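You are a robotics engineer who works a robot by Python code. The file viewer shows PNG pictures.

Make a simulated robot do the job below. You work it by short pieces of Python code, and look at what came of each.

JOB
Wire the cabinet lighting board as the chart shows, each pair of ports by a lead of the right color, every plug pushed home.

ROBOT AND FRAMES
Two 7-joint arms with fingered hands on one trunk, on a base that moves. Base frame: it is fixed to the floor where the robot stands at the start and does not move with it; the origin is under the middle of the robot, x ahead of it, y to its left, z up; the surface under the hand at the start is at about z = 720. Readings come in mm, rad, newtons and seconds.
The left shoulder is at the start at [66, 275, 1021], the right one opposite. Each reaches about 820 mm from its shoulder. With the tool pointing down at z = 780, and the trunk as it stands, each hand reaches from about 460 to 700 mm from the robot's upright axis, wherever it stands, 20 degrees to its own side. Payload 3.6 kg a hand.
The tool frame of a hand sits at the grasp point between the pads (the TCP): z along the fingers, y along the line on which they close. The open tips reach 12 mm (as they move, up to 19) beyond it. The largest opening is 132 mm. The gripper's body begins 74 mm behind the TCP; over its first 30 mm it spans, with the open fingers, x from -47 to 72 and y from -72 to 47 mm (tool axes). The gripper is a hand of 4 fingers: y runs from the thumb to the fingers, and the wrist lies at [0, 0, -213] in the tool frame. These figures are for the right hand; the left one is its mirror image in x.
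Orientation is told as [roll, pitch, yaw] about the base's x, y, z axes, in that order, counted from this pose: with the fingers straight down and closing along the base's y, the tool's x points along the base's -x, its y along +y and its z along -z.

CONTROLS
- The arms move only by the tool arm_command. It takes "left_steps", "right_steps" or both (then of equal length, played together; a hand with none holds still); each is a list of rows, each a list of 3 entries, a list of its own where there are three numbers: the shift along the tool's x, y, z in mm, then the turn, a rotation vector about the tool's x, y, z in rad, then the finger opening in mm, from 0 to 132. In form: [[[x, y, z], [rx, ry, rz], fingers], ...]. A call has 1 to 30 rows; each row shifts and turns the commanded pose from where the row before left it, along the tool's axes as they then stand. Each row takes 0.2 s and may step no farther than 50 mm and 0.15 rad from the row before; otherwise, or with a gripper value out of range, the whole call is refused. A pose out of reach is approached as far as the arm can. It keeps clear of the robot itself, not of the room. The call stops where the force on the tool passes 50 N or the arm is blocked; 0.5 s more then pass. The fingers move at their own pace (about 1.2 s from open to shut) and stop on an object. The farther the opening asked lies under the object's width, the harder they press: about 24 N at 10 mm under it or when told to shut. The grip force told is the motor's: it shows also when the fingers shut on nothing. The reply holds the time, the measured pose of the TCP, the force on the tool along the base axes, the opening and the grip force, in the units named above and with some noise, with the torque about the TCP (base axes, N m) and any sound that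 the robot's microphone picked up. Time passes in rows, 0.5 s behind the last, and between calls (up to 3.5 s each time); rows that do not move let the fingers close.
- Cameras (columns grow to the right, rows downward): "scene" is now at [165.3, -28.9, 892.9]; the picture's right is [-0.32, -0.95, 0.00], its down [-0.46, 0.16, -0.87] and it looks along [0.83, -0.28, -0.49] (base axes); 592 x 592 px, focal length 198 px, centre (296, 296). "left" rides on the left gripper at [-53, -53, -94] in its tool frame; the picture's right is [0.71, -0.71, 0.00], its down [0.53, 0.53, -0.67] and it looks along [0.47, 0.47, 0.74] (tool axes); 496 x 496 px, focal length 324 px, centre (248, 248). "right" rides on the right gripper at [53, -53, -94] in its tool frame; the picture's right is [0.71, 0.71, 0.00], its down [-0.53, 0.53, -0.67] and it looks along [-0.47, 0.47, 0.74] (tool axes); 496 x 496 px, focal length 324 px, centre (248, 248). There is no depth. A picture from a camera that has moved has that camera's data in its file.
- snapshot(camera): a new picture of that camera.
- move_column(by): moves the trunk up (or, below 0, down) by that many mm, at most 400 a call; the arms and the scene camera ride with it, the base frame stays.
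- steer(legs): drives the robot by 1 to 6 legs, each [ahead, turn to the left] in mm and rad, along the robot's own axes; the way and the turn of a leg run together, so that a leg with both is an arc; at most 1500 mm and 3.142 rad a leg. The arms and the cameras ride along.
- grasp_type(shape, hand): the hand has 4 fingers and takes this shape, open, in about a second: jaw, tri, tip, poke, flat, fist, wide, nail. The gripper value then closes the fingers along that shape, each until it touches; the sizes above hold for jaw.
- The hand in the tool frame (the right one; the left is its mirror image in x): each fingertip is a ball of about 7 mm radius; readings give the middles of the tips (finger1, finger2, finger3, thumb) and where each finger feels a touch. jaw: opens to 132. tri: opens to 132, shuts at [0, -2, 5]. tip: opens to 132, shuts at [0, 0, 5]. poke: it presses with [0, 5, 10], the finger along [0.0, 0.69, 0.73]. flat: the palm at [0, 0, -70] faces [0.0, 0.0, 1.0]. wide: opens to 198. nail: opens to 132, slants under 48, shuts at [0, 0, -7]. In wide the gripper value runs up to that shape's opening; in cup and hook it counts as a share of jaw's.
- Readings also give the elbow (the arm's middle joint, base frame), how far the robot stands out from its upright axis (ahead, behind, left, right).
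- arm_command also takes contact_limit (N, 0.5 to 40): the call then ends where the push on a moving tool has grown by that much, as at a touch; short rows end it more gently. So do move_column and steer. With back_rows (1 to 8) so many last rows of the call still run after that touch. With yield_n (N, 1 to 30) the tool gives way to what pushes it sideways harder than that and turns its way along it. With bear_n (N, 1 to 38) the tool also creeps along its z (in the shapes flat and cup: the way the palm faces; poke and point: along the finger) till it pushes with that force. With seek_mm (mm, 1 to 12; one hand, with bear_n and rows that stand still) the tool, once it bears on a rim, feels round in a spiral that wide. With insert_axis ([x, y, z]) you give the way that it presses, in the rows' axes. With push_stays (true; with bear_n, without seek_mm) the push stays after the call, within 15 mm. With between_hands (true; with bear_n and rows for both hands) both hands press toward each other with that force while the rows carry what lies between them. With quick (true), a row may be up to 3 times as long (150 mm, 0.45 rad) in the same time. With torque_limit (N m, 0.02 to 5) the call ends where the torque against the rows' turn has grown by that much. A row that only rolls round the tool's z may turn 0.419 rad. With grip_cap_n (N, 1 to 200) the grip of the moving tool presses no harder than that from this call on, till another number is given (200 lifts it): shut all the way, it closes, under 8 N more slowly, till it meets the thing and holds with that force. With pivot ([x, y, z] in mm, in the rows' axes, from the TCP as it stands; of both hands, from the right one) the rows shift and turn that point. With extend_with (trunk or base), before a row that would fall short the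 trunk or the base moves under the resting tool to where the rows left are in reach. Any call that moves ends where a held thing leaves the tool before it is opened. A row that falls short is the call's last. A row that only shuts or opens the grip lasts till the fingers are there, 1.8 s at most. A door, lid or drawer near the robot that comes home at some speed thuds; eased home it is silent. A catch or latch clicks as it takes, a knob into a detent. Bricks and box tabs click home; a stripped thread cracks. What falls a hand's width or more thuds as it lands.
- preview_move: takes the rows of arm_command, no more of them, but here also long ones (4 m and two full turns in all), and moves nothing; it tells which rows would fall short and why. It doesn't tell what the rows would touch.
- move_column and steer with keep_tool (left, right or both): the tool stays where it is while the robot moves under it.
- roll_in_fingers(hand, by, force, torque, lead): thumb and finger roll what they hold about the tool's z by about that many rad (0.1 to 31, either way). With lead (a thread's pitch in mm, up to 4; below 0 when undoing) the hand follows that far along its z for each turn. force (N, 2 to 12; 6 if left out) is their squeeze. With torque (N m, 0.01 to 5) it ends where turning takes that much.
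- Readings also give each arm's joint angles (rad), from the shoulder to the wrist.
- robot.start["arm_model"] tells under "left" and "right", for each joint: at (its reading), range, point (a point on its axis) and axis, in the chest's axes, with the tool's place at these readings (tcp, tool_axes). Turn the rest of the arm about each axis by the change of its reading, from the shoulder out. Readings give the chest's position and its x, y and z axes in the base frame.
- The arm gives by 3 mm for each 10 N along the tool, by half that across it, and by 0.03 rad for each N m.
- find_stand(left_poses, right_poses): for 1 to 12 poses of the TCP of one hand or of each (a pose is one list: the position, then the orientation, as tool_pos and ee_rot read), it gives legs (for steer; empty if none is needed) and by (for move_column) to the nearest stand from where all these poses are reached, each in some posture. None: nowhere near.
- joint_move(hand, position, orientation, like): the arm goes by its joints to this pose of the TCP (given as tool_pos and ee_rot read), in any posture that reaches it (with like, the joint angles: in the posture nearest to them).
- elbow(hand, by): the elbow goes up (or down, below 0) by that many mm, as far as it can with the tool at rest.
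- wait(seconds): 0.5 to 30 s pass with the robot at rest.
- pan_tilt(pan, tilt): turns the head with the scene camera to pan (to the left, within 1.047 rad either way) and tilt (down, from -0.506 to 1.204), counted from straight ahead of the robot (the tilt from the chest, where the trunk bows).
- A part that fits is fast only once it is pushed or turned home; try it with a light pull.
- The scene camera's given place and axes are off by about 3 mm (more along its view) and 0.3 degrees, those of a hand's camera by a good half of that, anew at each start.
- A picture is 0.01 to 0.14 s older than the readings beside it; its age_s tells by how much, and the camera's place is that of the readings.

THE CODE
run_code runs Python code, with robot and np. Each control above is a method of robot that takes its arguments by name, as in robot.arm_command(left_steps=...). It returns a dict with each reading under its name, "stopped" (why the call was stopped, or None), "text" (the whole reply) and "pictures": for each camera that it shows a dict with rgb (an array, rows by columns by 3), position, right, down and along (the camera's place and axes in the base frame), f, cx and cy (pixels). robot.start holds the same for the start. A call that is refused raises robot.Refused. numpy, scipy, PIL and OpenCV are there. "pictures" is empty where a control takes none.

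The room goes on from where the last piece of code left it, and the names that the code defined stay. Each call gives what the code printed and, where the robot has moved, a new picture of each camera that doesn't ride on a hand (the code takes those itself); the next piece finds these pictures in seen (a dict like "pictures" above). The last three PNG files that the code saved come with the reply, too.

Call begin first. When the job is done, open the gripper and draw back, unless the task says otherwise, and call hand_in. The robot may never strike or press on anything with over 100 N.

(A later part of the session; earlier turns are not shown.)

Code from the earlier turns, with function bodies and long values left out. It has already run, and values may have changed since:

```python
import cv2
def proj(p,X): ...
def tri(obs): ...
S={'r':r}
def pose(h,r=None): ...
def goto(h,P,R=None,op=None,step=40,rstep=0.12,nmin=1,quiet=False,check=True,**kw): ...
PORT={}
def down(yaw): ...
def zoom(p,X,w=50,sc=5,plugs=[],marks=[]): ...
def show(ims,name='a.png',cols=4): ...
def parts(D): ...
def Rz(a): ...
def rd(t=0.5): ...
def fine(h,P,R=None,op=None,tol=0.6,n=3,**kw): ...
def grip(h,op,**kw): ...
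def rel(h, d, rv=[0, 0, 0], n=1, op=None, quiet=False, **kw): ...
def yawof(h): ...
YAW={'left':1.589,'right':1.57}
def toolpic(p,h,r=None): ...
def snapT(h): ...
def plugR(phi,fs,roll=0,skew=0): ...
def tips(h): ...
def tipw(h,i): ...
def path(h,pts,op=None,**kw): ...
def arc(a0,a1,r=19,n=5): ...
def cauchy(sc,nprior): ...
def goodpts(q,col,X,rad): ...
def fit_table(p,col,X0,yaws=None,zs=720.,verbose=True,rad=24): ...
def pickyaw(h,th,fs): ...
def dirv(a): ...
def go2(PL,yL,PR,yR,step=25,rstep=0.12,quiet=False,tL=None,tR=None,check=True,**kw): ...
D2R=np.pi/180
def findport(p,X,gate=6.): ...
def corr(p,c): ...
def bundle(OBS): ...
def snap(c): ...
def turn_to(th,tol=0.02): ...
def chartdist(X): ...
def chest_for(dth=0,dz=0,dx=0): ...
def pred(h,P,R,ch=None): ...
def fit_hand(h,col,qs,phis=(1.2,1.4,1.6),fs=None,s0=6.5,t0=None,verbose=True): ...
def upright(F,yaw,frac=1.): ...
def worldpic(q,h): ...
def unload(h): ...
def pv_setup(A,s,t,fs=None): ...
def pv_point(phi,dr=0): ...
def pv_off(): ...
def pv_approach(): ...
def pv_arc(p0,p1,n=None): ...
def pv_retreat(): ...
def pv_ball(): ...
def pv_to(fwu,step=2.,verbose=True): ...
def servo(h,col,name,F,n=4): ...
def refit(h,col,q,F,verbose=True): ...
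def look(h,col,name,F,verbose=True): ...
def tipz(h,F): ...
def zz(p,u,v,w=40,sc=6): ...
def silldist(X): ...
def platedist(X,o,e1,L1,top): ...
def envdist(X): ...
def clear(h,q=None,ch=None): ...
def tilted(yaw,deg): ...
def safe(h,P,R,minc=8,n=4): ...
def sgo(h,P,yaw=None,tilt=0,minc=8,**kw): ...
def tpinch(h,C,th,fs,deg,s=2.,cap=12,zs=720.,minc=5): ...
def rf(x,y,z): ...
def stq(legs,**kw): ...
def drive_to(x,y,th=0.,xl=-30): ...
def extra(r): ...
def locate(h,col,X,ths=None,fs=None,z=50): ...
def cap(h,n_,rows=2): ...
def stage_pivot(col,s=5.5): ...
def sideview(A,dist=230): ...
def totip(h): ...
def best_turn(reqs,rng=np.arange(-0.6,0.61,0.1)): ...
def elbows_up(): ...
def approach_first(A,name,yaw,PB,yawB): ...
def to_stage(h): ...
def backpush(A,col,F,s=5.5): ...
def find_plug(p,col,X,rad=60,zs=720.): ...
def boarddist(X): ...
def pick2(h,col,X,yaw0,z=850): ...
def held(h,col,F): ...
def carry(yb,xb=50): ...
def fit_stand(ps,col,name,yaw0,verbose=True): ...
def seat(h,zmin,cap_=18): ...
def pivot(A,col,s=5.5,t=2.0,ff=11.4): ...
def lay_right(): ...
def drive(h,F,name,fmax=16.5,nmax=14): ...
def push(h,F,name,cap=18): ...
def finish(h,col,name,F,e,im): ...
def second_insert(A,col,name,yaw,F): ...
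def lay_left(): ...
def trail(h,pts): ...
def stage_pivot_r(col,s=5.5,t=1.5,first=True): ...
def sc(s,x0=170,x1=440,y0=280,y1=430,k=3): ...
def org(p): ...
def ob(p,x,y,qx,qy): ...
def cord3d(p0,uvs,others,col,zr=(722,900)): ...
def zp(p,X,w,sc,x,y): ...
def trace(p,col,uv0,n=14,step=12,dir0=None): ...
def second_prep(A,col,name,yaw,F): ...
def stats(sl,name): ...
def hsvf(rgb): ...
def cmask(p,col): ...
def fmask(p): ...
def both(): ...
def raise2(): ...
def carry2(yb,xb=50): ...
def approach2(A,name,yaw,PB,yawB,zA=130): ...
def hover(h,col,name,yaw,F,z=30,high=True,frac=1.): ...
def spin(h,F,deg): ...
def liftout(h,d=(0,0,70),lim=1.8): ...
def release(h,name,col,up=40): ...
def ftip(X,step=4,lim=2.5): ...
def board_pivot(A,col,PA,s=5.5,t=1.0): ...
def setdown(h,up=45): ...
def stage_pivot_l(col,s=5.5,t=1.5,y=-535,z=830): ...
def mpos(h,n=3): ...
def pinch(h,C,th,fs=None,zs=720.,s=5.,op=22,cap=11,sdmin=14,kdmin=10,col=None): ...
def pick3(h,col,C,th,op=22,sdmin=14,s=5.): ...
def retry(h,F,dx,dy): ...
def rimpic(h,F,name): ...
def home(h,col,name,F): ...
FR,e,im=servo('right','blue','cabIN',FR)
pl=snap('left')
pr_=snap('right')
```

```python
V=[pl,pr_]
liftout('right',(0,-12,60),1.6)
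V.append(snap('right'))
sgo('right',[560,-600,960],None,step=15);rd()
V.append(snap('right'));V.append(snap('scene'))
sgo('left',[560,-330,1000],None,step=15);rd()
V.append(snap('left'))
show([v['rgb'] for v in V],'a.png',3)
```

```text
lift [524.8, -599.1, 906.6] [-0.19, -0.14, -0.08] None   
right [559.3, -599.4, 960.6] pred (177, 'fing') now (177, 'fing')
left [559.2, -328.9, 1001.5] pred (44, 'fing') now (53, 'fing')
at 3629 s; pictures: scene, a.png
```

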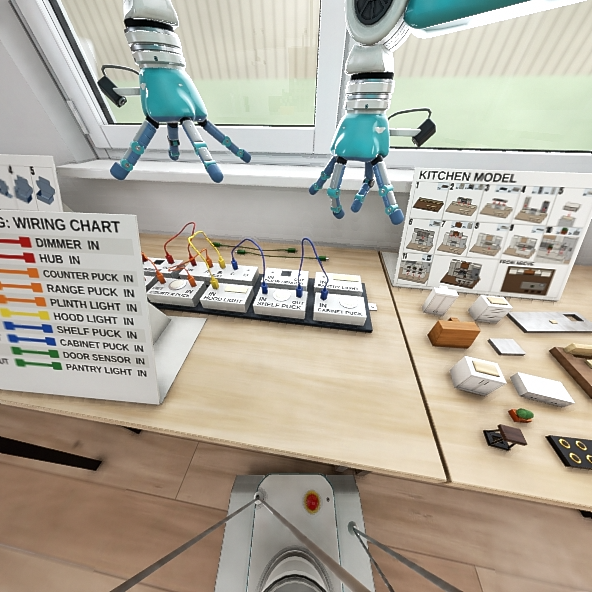

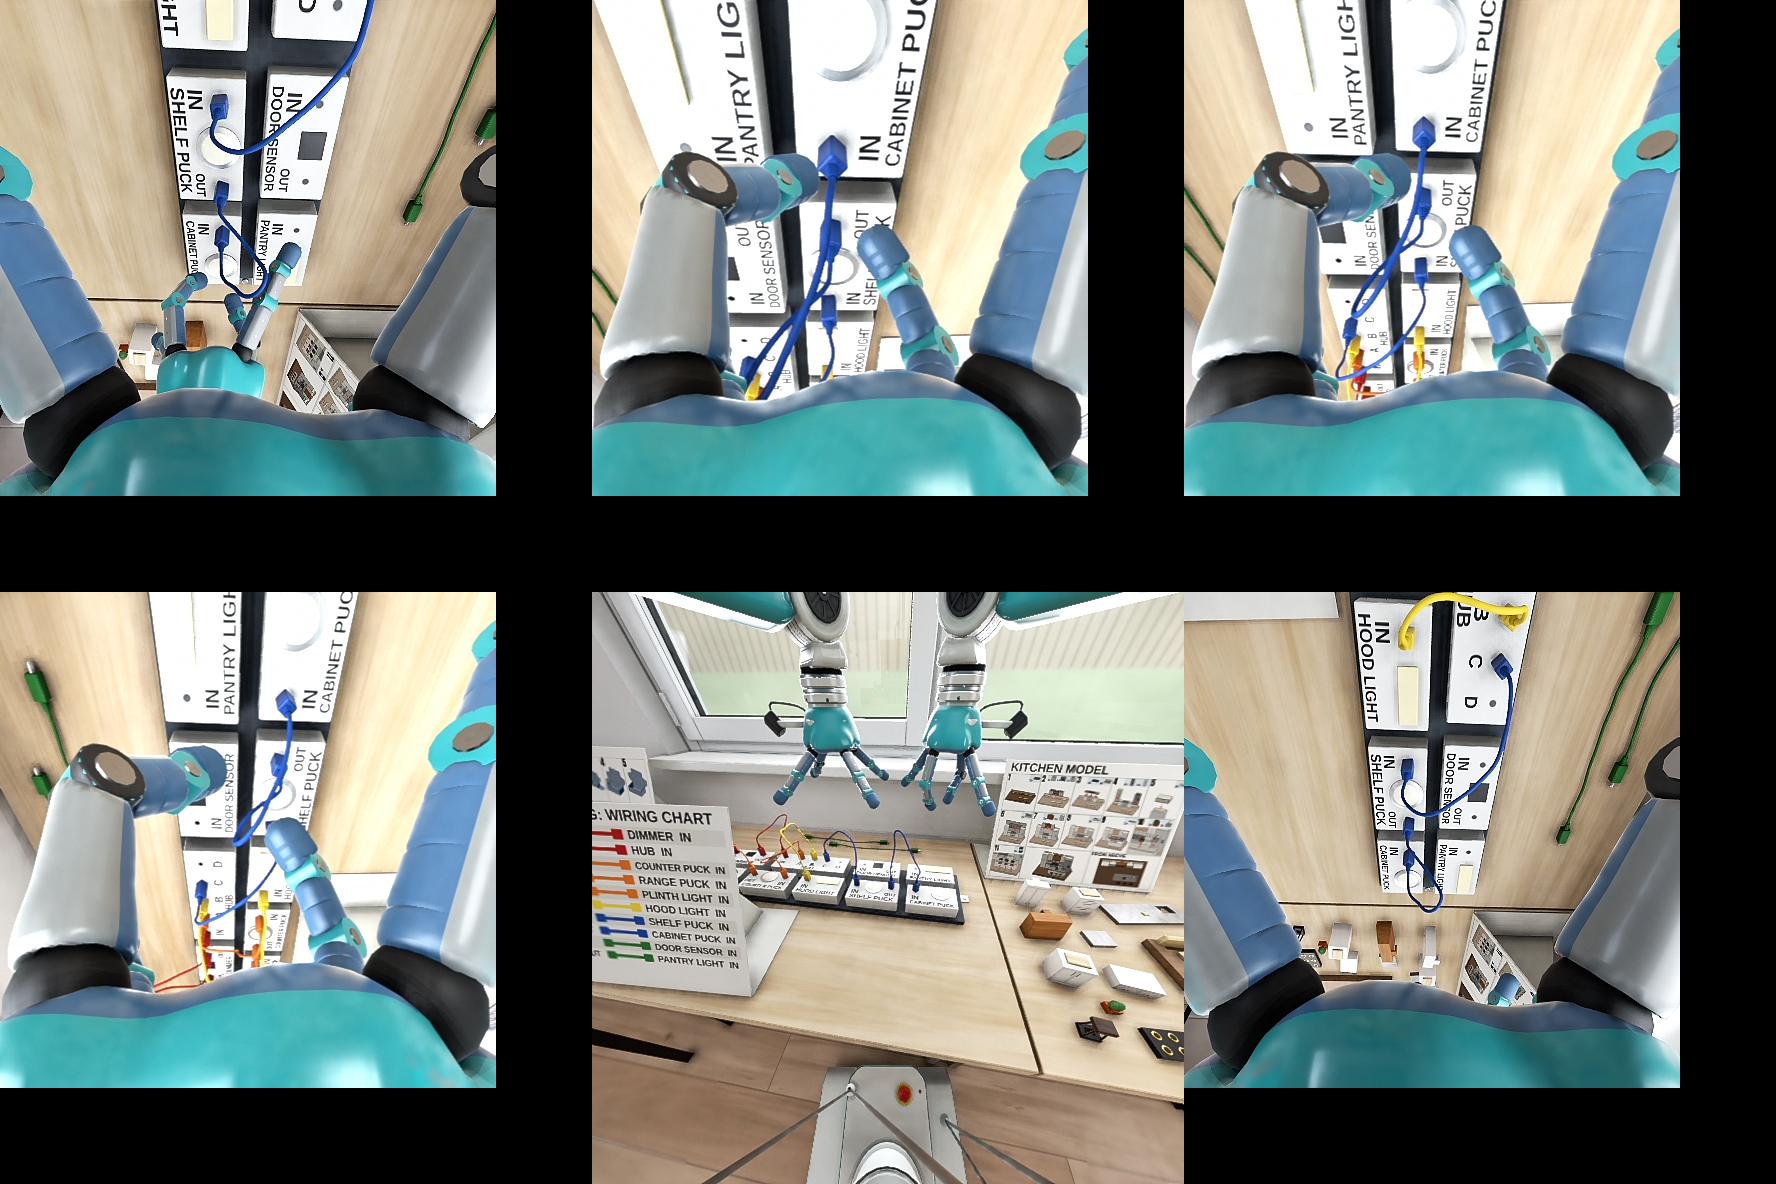

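```python
p0=V[5]
uv=proj(p0,PORT['hubC']+[0,0,40]);print(uv)
t1=trace(p0,'blue',(326,90),n=24,step=11,dir0=1.5)
print('loop1');L1=cord3d(p0,t1,[V[0],V[3],V[2],V[4]],'blue',zr=(785,900))
t2=trace(V[0],'blue',(221,212),n=20,step=10,dir0=1.0)
print('loop2');L2=cord3d(V[0],t2,[V[5],V[3],V[2],V[4]],'blue',zr=(785,900))
im=cv2.resize(p0['rgb'],None,fx=2,fy=2,interpolation=cv2.INTER_CUBIC)
for u,v in t1: cv2.circle(im,(int(u*2),int(v*2)),2,(255,0,0),-1)
im2=cv2.resize(V[0]['rgb'],None,fx=2,fy=2,interpolation=cv2.INTER_CUBIC)
for u,v in t2: cv2.circle(im2,(int(u*2),int(v*2)),2,(255,0,0),-1)
show([im,im2])
```

```text
[323.512  84.089]
loop1
(326, 90) [ 628.6 -337.3  789.5] 2.2
(327, 101) [ 630.1 -344.9  794.5] 11.1
(326, 112) [ 622.3 -342.5  828.5] 8.5
(325, 123) [ 622.  -349.   834.5] 8.3
(323, 134) [ 620.4 -355.6  840. ] 5.4
(321, 144) [ 618.5 -362.4  845. ] 3.4
(318, 155) [ 616.5 -369.2  850. ] 1.8
(314, 165) [ 613.3 -374.9  856.5] -0.0
(310, 175) [ 609.5 -381.1  861.5] -1.4
(302, 183) [ 603.8 -387.2  863.5] -1.7
(295, 191) [ 598.2 -393.6  866. ] -0.4
(287, 199) [ 592.1 -400.3  867. ] -1.3
(278, 205) [ 584.8 -406.5  867. ] -2.0
(268, 211) [ 577.3 -412.9  867. ] -1.1
(259, 217) [ 569.7 -419.9  866.5] -1.7
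(249, 222) [ 560.9 -426.6  864.5] -1.9
(238, 223) [ 550.9 -433.9  857. ] -2.5
(229, 219) [ 541.  -437.   845.5] 3.8
(221, 211) [ 532.7 -439.   829.5] 4.1
(218, 200) [ 527.  -447.1  798.5] 7.5
(221, 189) [ 533.2 -421.   819. ] 2.3
(224, 179) [ 533.5 -428.8  785. ] -1.3
(225, 168) [ 537.2 -401.7  811. ] 10.8
loop2
(221, 212) [ 529.5 -529.5  791. ] -4.9
(225, 221) [ 535.3 -517.   822.5] -1.5
(223, 231) [ 532.6 -537.4  811.5] -3.2
(221, 241) [ 527.  -572.7  785. ] -7.7
(222, 251) [ 527.5 -581.1  792. ] -7.7
(221, 261) [ 527.2 -586.1  802.5] -2.2
(222, 271) [ 528.1 -590.7  813. ] -1.2
(224, 281) [ 534.4 -562.3  852.5] -1.3
(232, 287) [ 542.9 -549.2  871. ] -2.0
(239, 294) [ 549.2 -544.2  883. ] -0.4
(249, 297) [ 556.7 -536.5  893. ] -0.9
(258, 293) [ 563.8 -535.3  890. ] -1.2
(264, 285) [ 568.1 -525.9  890. ] -3.4
(266, 276) [ 570.  -519.5  886. ] -1.4
(263, 266) [ 567.6 -518.7  877. ] 2.9
(256, 259) [ 562.7 -521.8  865.5] 1.4
(250, 251) [ 558.  -513.4  865. ] 2.5
(244, 243) [ 553.3 -519.8  848. ] 2.4
(237, 235) [ 547.2 -519.1  839.5] 2.9
(231, 228) [ 541.1 -518.2  830.5] 3.6
(221, 230) [ 530.1 -537.8  809. ] -3.6
at 3629 s; pictures: a.png
```

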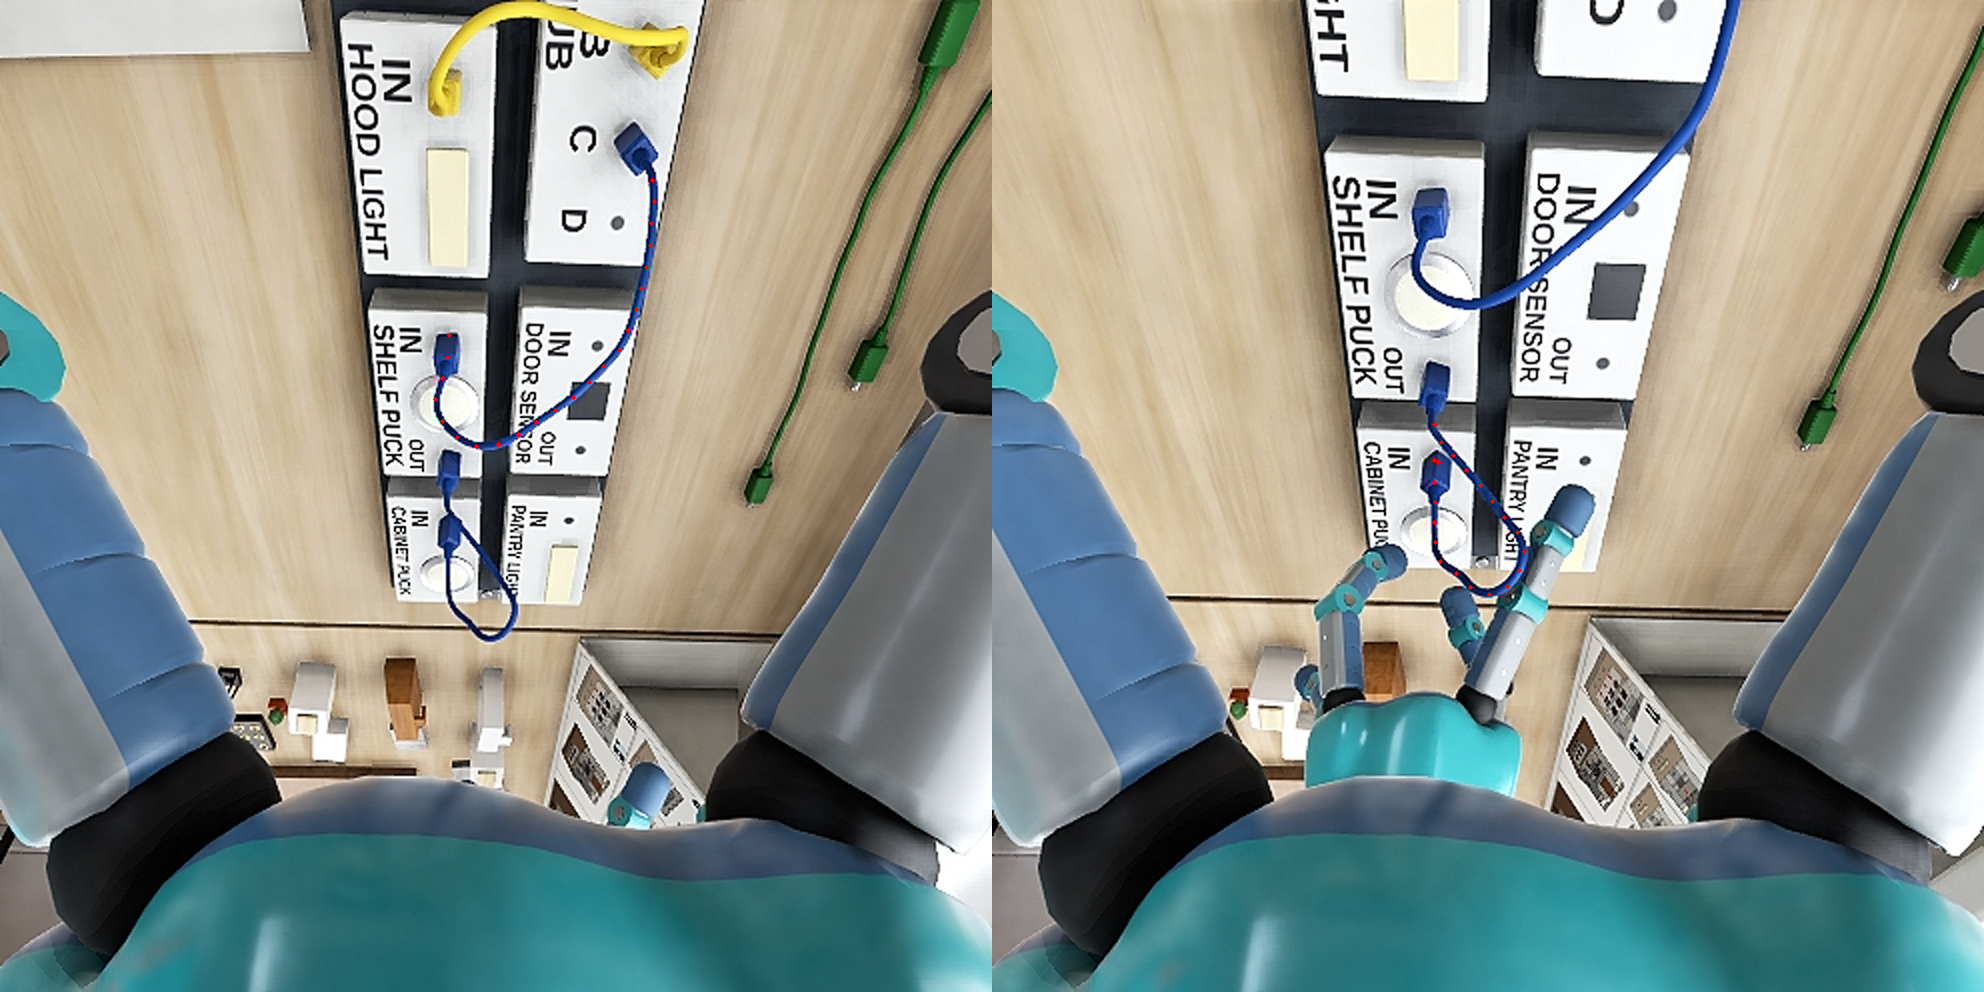

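```python
X2=np.array([560,-534,891.])
sgo('right',X2+[0,0,40],50*D2R,step=15);rd()
sgo('left',[560,-345,990],None,step=15);rd()
pl=snap('left');pr_=snap('right');s=snap('scene')
show([zoom(pl,X2,90,4,[],[X2]),zoom(pr_,X2,90,4,[],[X2]),zoom(s,X2,45,8,[],[X2])],'a.png',2)
```

```text
right [560.2, -533.3, 932.8] pred (179, 'fing') now (186, 'fing')
left [560.6, -343.7, 988.3] pred (50, 'fing') now (49, 'fing')
at 3632 s; pictures: scene, a.png
```

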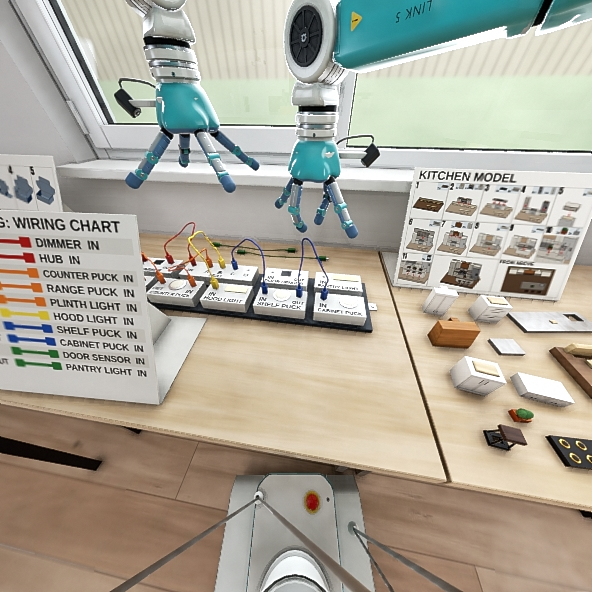

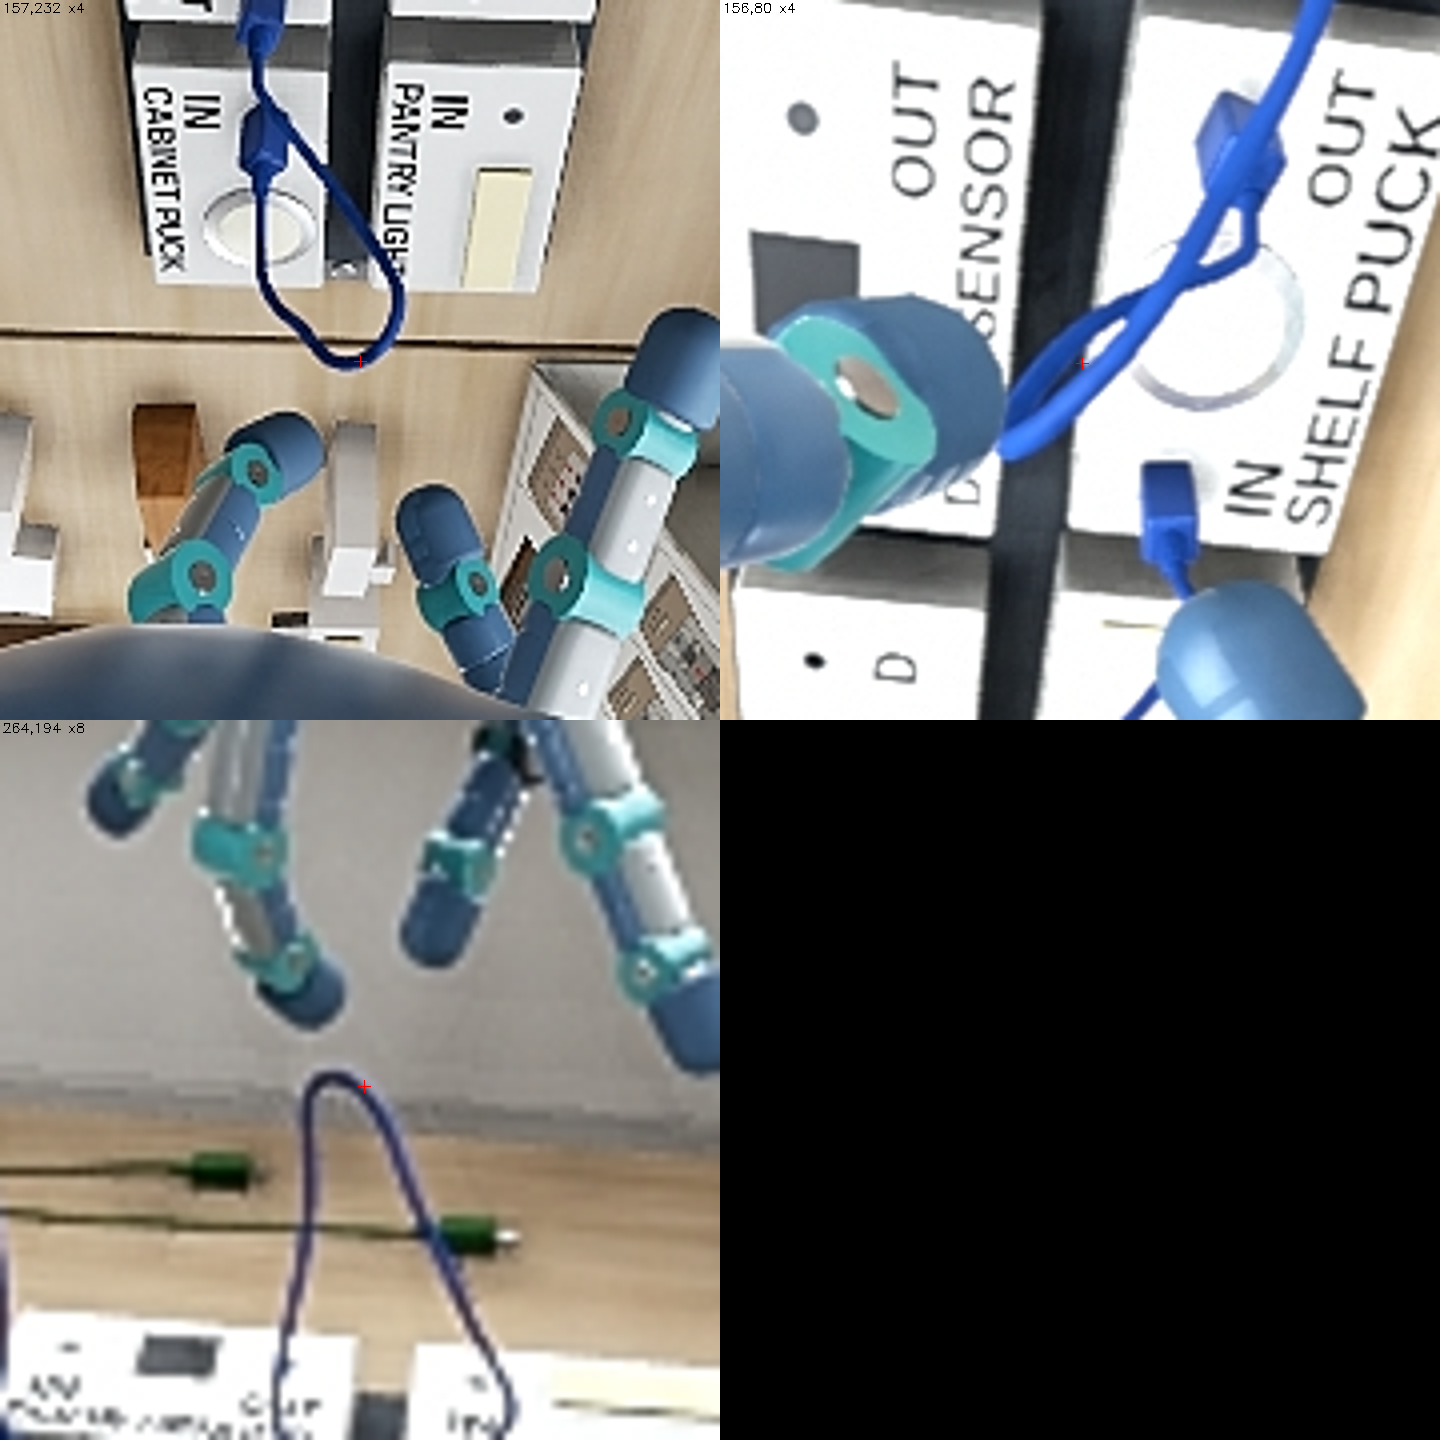

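```python
X,e=tri([(pl,244.5,322.8),(pr_,236,186),(s,305.6,238.8)]);print(X,e)
X2=X
r=fine('right',X2+[0,0,25],down(52*D2R),n=1)
r=goto('right',X2+[0,0,4],down(52*D2R),step=5,contact_limit=2);rd();YAW['right']=52*D2R
pl=snap('left');pr_=snap('right');s=snap('scene')
show([zoom(pl,X2,90,4,[],[X2]),zoom(pr_,X2,90,4,[],[X2])],'a.png',2)
```

```text
[ 560.541 -527.068  894.222] [[3.2, -2.0], [8.2, 1.6], [0.7, -0.7]]
right pos [559.9, -529.0, 895.7] rot [0.001, 0.0, 0.906] F [-0.3, 0.2, 0.2] op 26.8 gf 0.1 elb [389.7, -758.5, 1166.8] stop None
at 3635 s; pictures: scene, a.png
```

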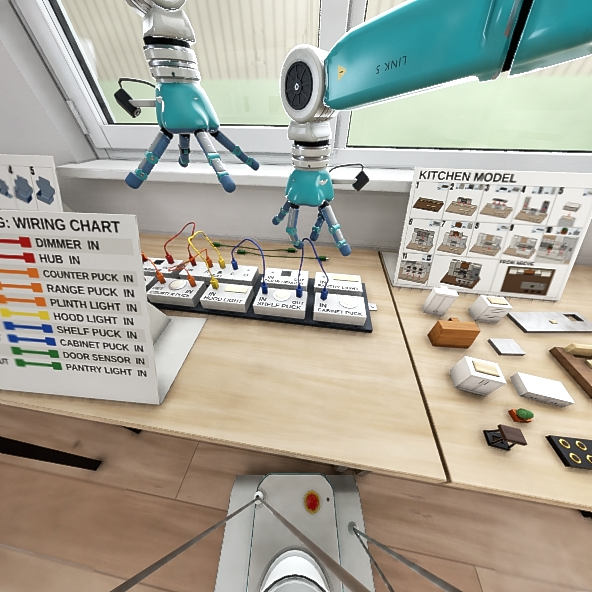

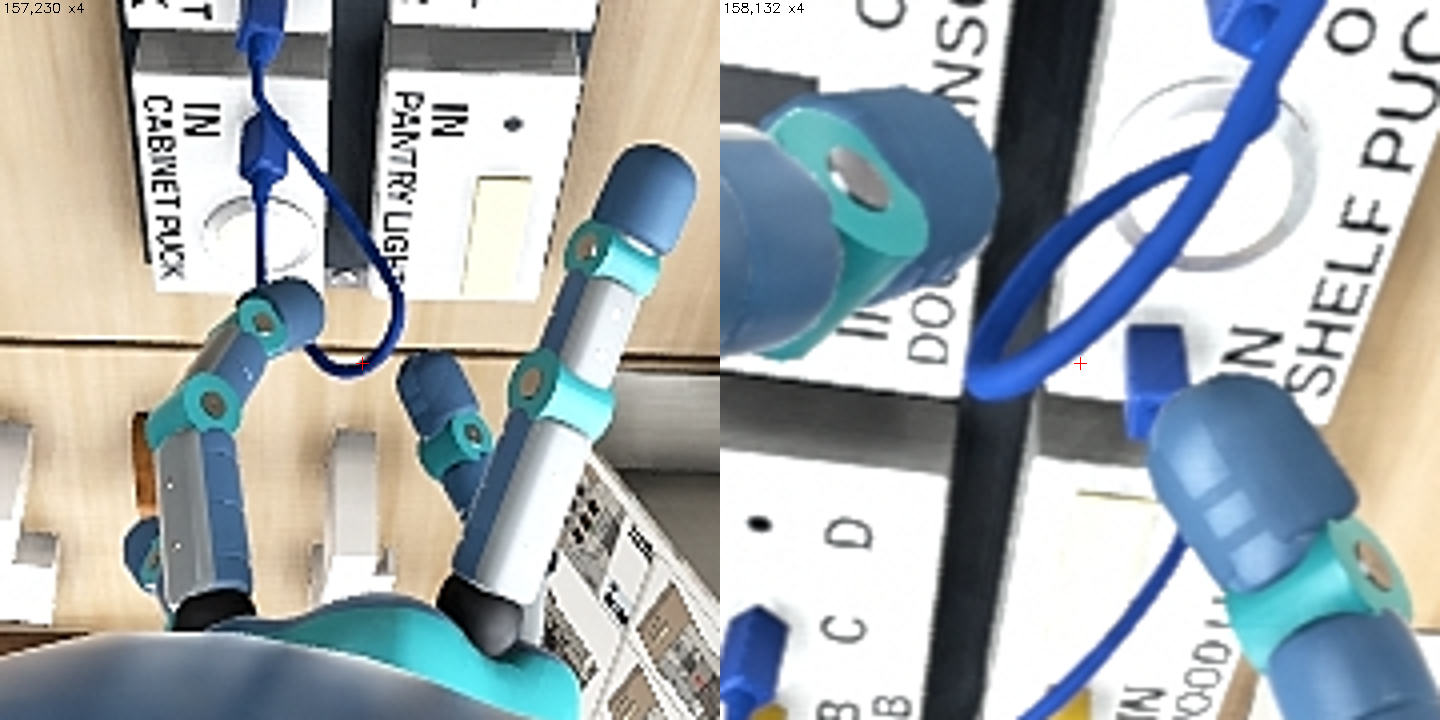

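```python
rel('right',[0,0,1.5],quiet=True)
r=grip('right',0,grip_cap_n=2,n=4)
def lead(h,pts,yaws,lim=1.5):
    for P,y in zip(pts,yaws):
        r=goto(h,P,down(y*D2R),step=5,contact_limit=lim,quiet=True);hd=r.get('heard');st=r['stopped'];YAW[h]=y*D2R
        r=rd();print(r[h+'_tool_pos'],r[h+'_mean force'],r[h+'_opening'],hd or '',st or '')
        if st or hd: break
pts=[[528+R_*np.sin(a*D2R),y,802+R_*np.cos(a*D2R)] for a,R_,y in [(0,97,-533),(-22,95,-538),(-45,94,-541),(-65,93,-543)]]
lead('right',pts,[60,68,76,84])
pl=snap('left');pr_=snap('right')
show([pl['rgb'],pr_['rgb']],'a.png',2)
```

```text
right pos [561.0, -528.3, 897.6] rot [0.001, 0.0, 0.906] F [-0.7, 0.2, 0.3] op 0.2 gf 2.2 elb [389.6, -760.5, 1167.6] stop None
  tips [[90.3, -0.1, -4.3], [0.5, 5.6, 9.6], [-90.3, -0.6, -3.3], [-0.2, -6.4, 6.5]] None
[528.0, -531.8, 899.5] [0.15, 0.35, 0.3] 0.2  
[492.7, -540.0, 890.1] [0.14, -0.08, 0.3] 0.2  
[460.6, -540.1, 868.1] [0.09, 0.61, 0.01] 0.2  
[443.5, -543.3, 840.4] [0.57, 0.02, -0.17] 0.2
at 3648 s; pictures: scene, a.png
```

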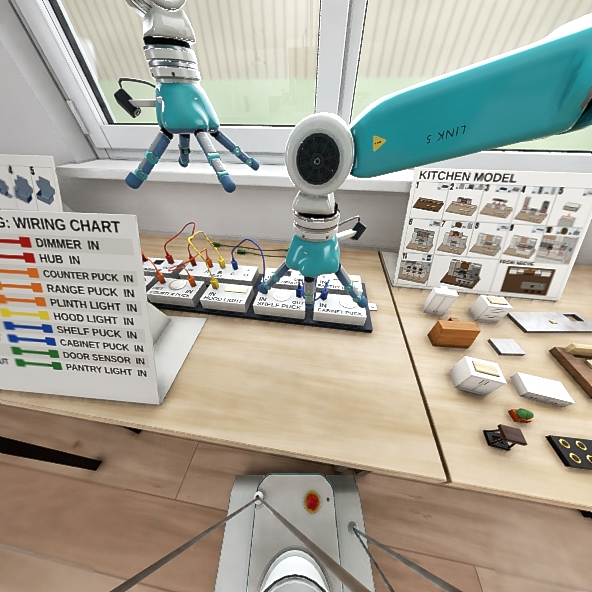

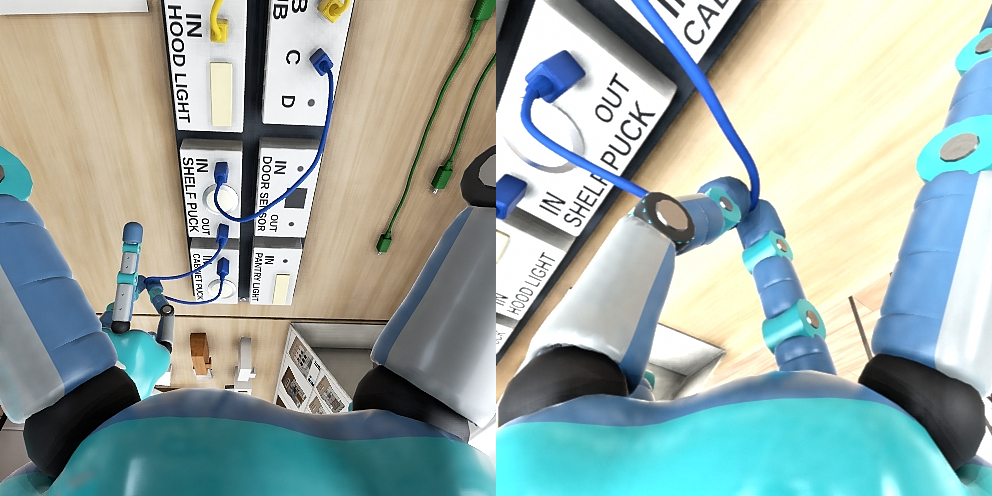

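```python
grip('right',26,n=3)
liftout('right',(0,0,35),1.6)
pr0=snap('right')
liftout('right',(0,0,60),1.6)
pl=snap('left');pr_=snap('right')
show([pl['rgb'],pr0['rgb'],pr_['rgb']],'a.png',3)
```

```text
right pos [443.6, -543.3, 840.5] rot [0.001, -0.003, 1.463] F [-0.7, 0.7, 0.1] op 26.8 gf 0.0 elb [393.9, -815.0, 1139.1] stop None
  tips [[96.7, 0.4, -8.8], [0.4, 19.9, 5.1], [-90.8, -0.2, -5.2], [0.6, -19.4, 5.6]] None
right pos [444.9, -543.8, 865.2] rot [0.003, -0.003, 1.463] F [0.4, 0.3, -0.6] op 26.0 gf 0.2 elb [396.7, -823.4, 1151.7] stop stopped in row 8 (right hand): the force on the tool changed by as much as was asked; the commanded pose now lies on the row's line, as far along as the tool got
lift [444.8, -543.8, 865.5] [0.59, -0.46, -0.53] None STOP  
right pos [445.1, -543.4, 870.2] rot [0.003, -0.003, 1.465] F [0.9, 0.3, -1.3] op 26.2 gf 0.0 elb [397.7, -819.2, 1155.3] stop stopped in row 3 (right hand): the force on the tool changed by as much as was asked; the commanded pose now lies on the row's line, as far along as the tool got
lift [445.3, -543.5, 869.9] [0.68, -0.09, -1.17] None STOP
at 3653 s; pictures: scene, a.png
```

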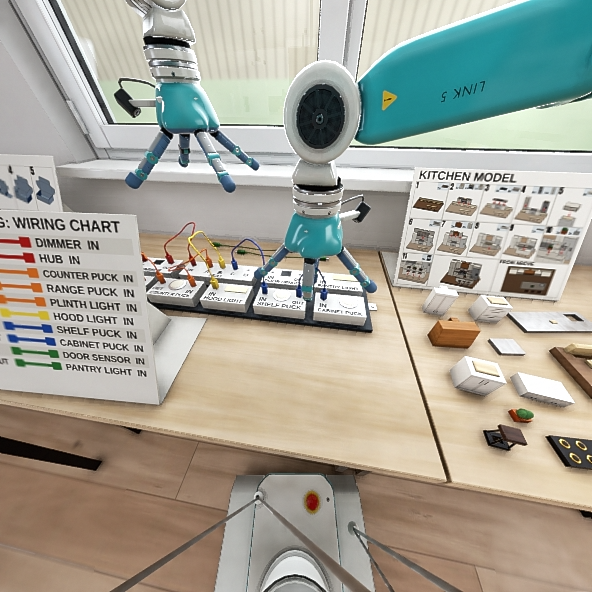

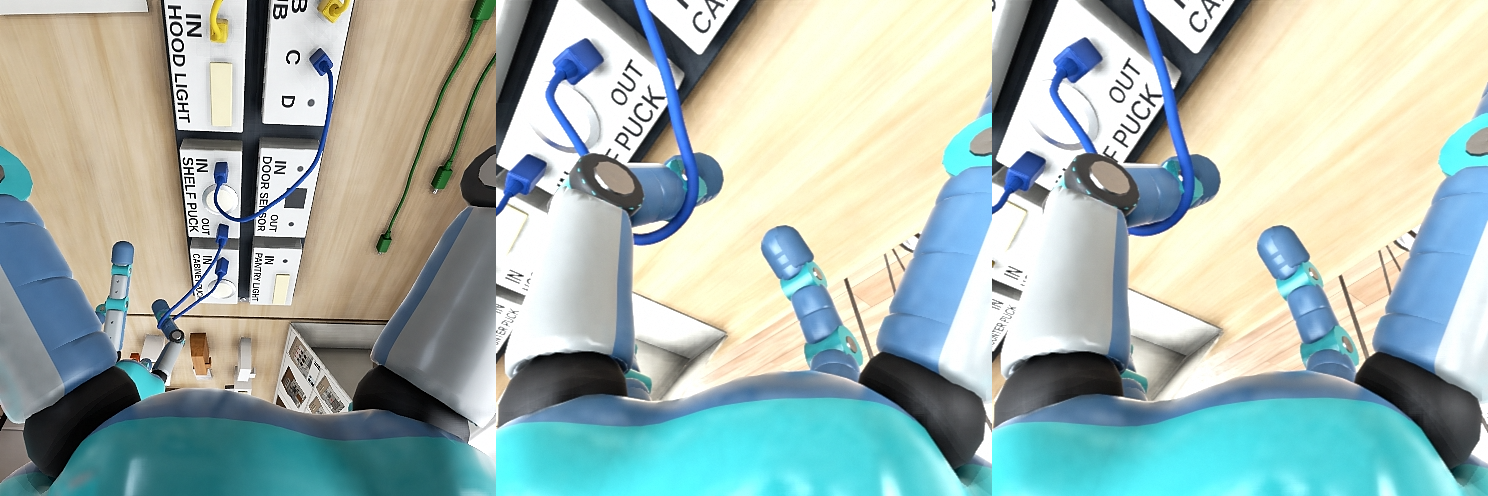

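```python
r=rel('right',[6,0,-18],n=5,contact_limit=2,quiet=True);print(r.get('heard'))
r=rel('right',[16,0,-3],n=4,contact_limit=2,quiet=True);r=rd();print(r['right_tool_pos'],r['right_mean force'],r.get('heard'))
pl=snap('left');pr_=snap('right');s=snap('scene')
P=pose('right')[0]
show([zoom(pl,P+[30,0,0],90,4),cv2.resize(pr_['rgb'],(720,720),interpolation=cv2.INTER_CUBIC)],'a.png',3)
```

```text
None
[466.0, -544.1, 848.7] [-0.03, -0.07, 0.2] None
at 3656 s; pictures: scene, a.png
```

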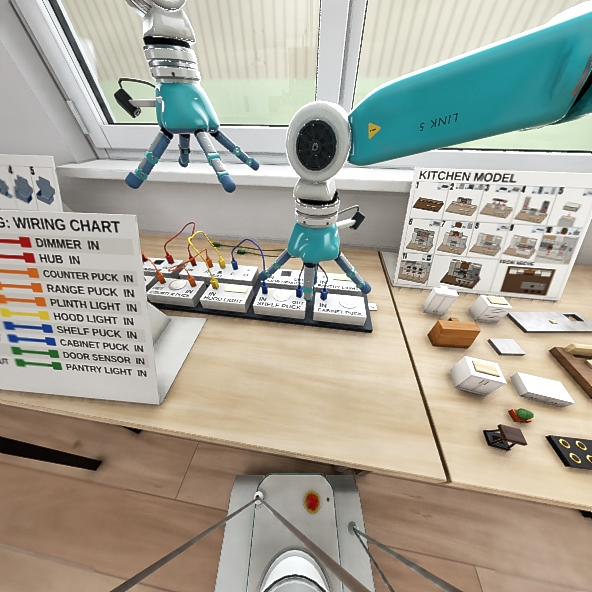

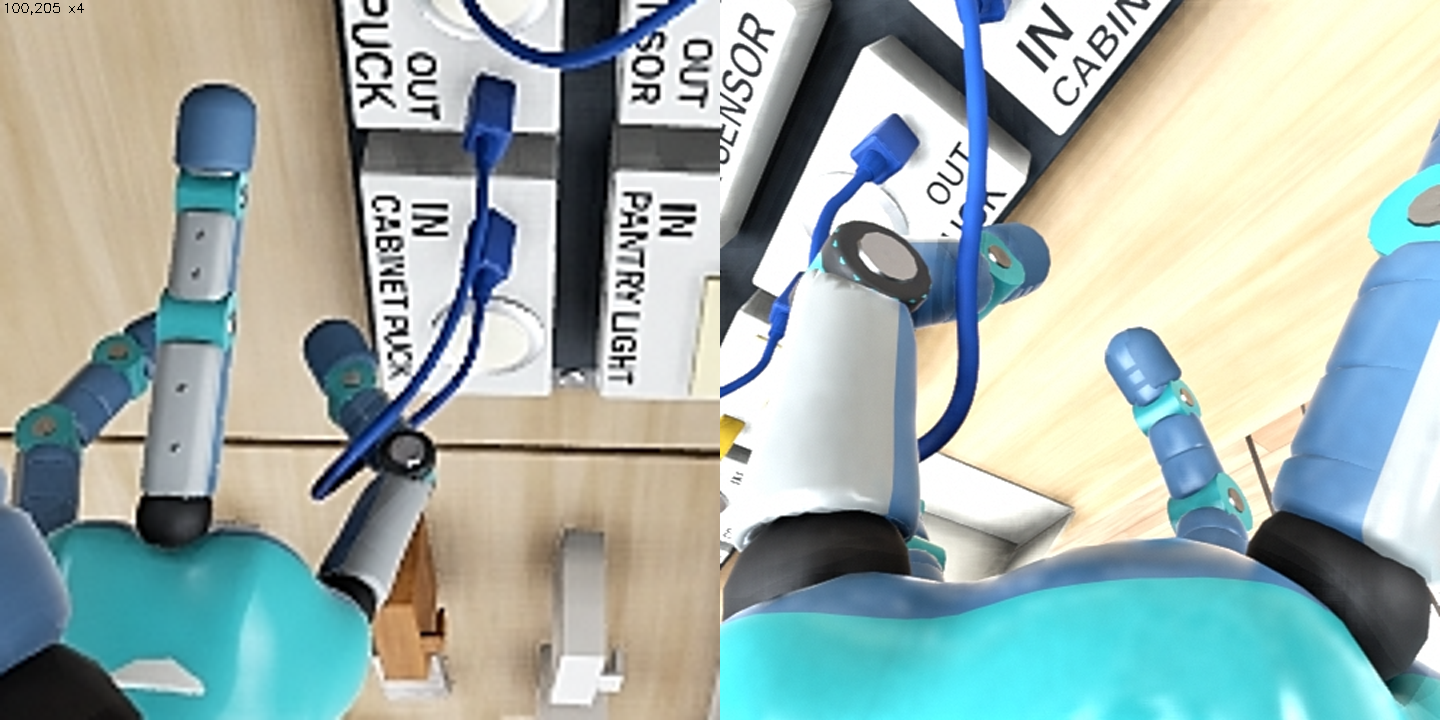

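```python
grip('right',70,n=3);r=grip('right',105,n=3);print(r.get('heard'))
r=rd();print(r['right_mean force'])
pl=snap('left');pr_=snap('right');s=snap('scene')
P=pose('right')[0]
show([zoom(pl,P+[30,0,0],90,4),cv2.resize(pr_['rgb'],(720,720),interpolation=cv2.INTER_CUBIC)],'a.png',3)
```

```text
right pos [466.1, -544.1, 848.8] rot [0.001, -0.003, 1.463] F [0.0, 0.3, 0.3] op 70.3 gf 0.0 elb [397.0, -813.2, 1143.6] stop None
  tips [[96.7, 0.4, -8.8], [-0.3, 41.6, 5.0], [-92.8, 0.6, -6.1], [0.3, -41.9, 4.6]] None
right pos [466.0, -544.1, 848.8] rot [0.001, -0.003, 1.463] F [-0.3, 0.3, 0.4] op 103.3 gf 0.1 elb [397.0, -813.2, 1143.6] stop None
  tips [[96.7, 0.4, -8.8], [-0.1, 59.4, 4.6], [-92.8, 0.6, -6.1], [-0.2, -58.7, 5.0]] None
None
[-0.06, 0.19, 0.19]
at 3660 s; pictures: scene, a.png
```

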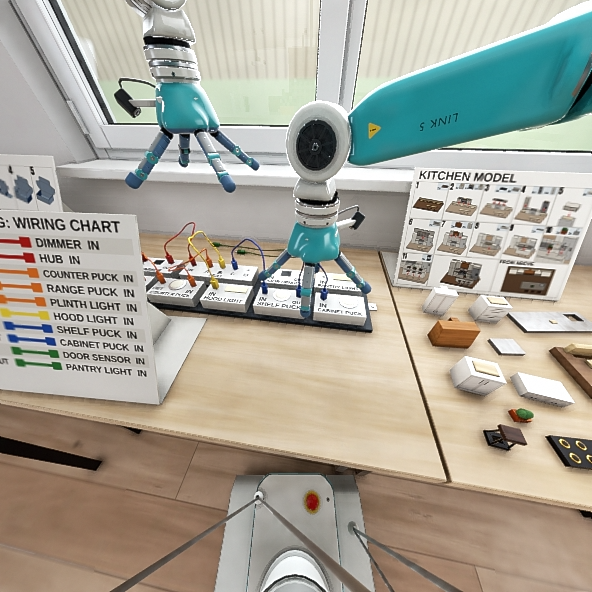

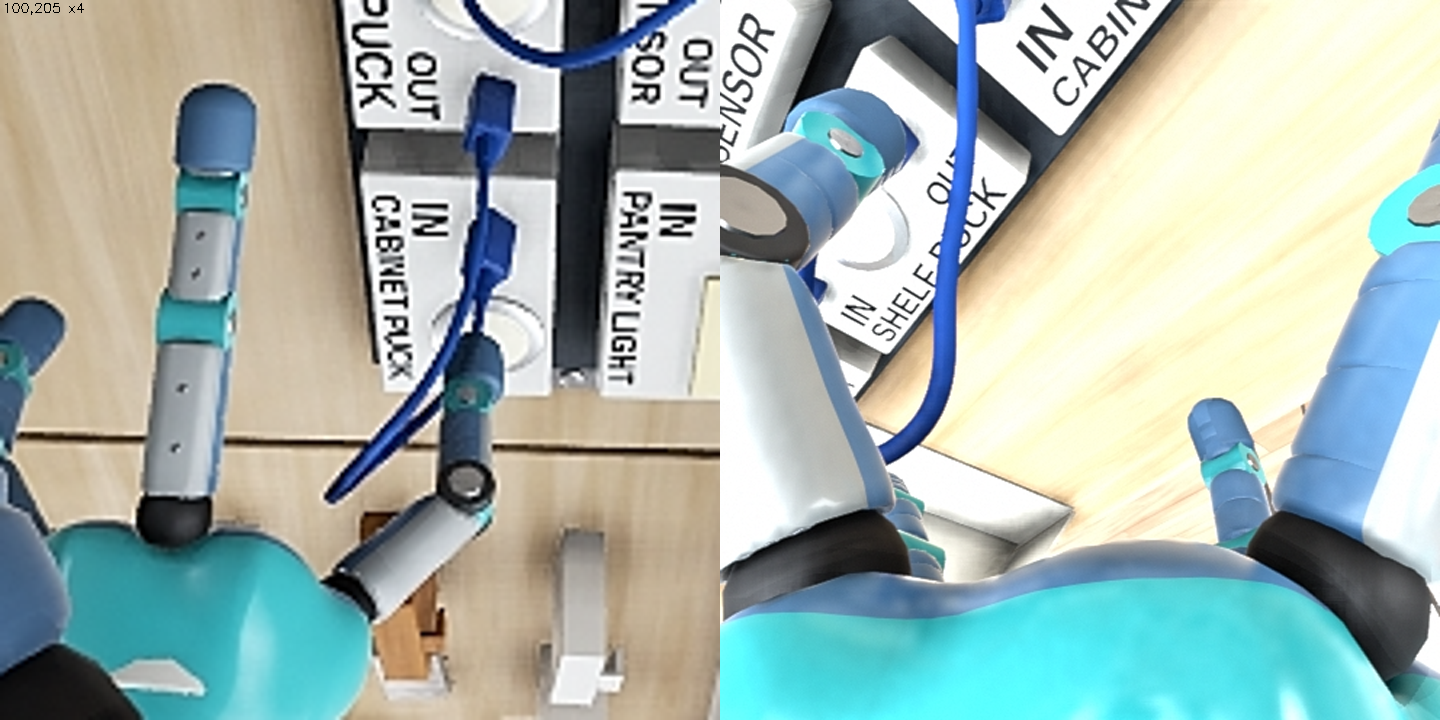

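```python
st=liftout('right',(0,0,45),1.6)
if not st: liftout('right',(0,0,50),1.6)
pl=snap('left');pr_=snap('right');s=snap('scene')
show([zoom(pl,[510,-545,840],90,4),cv2.resize(pr_['rgb'],(720,720),interpolation=cv2.INTER_CUBIC),zoom(s,[510,-545,840],45,8)],'a.png',2)
```

```text
lift [466.5, -543.6, 894.3] [0.31, -0.02, -0.12] None   
lift [465.5, -543.4, 943.9] [-0.5, -0.37, 0.09] None
at 3666 s; pictures: scene, a.png
```

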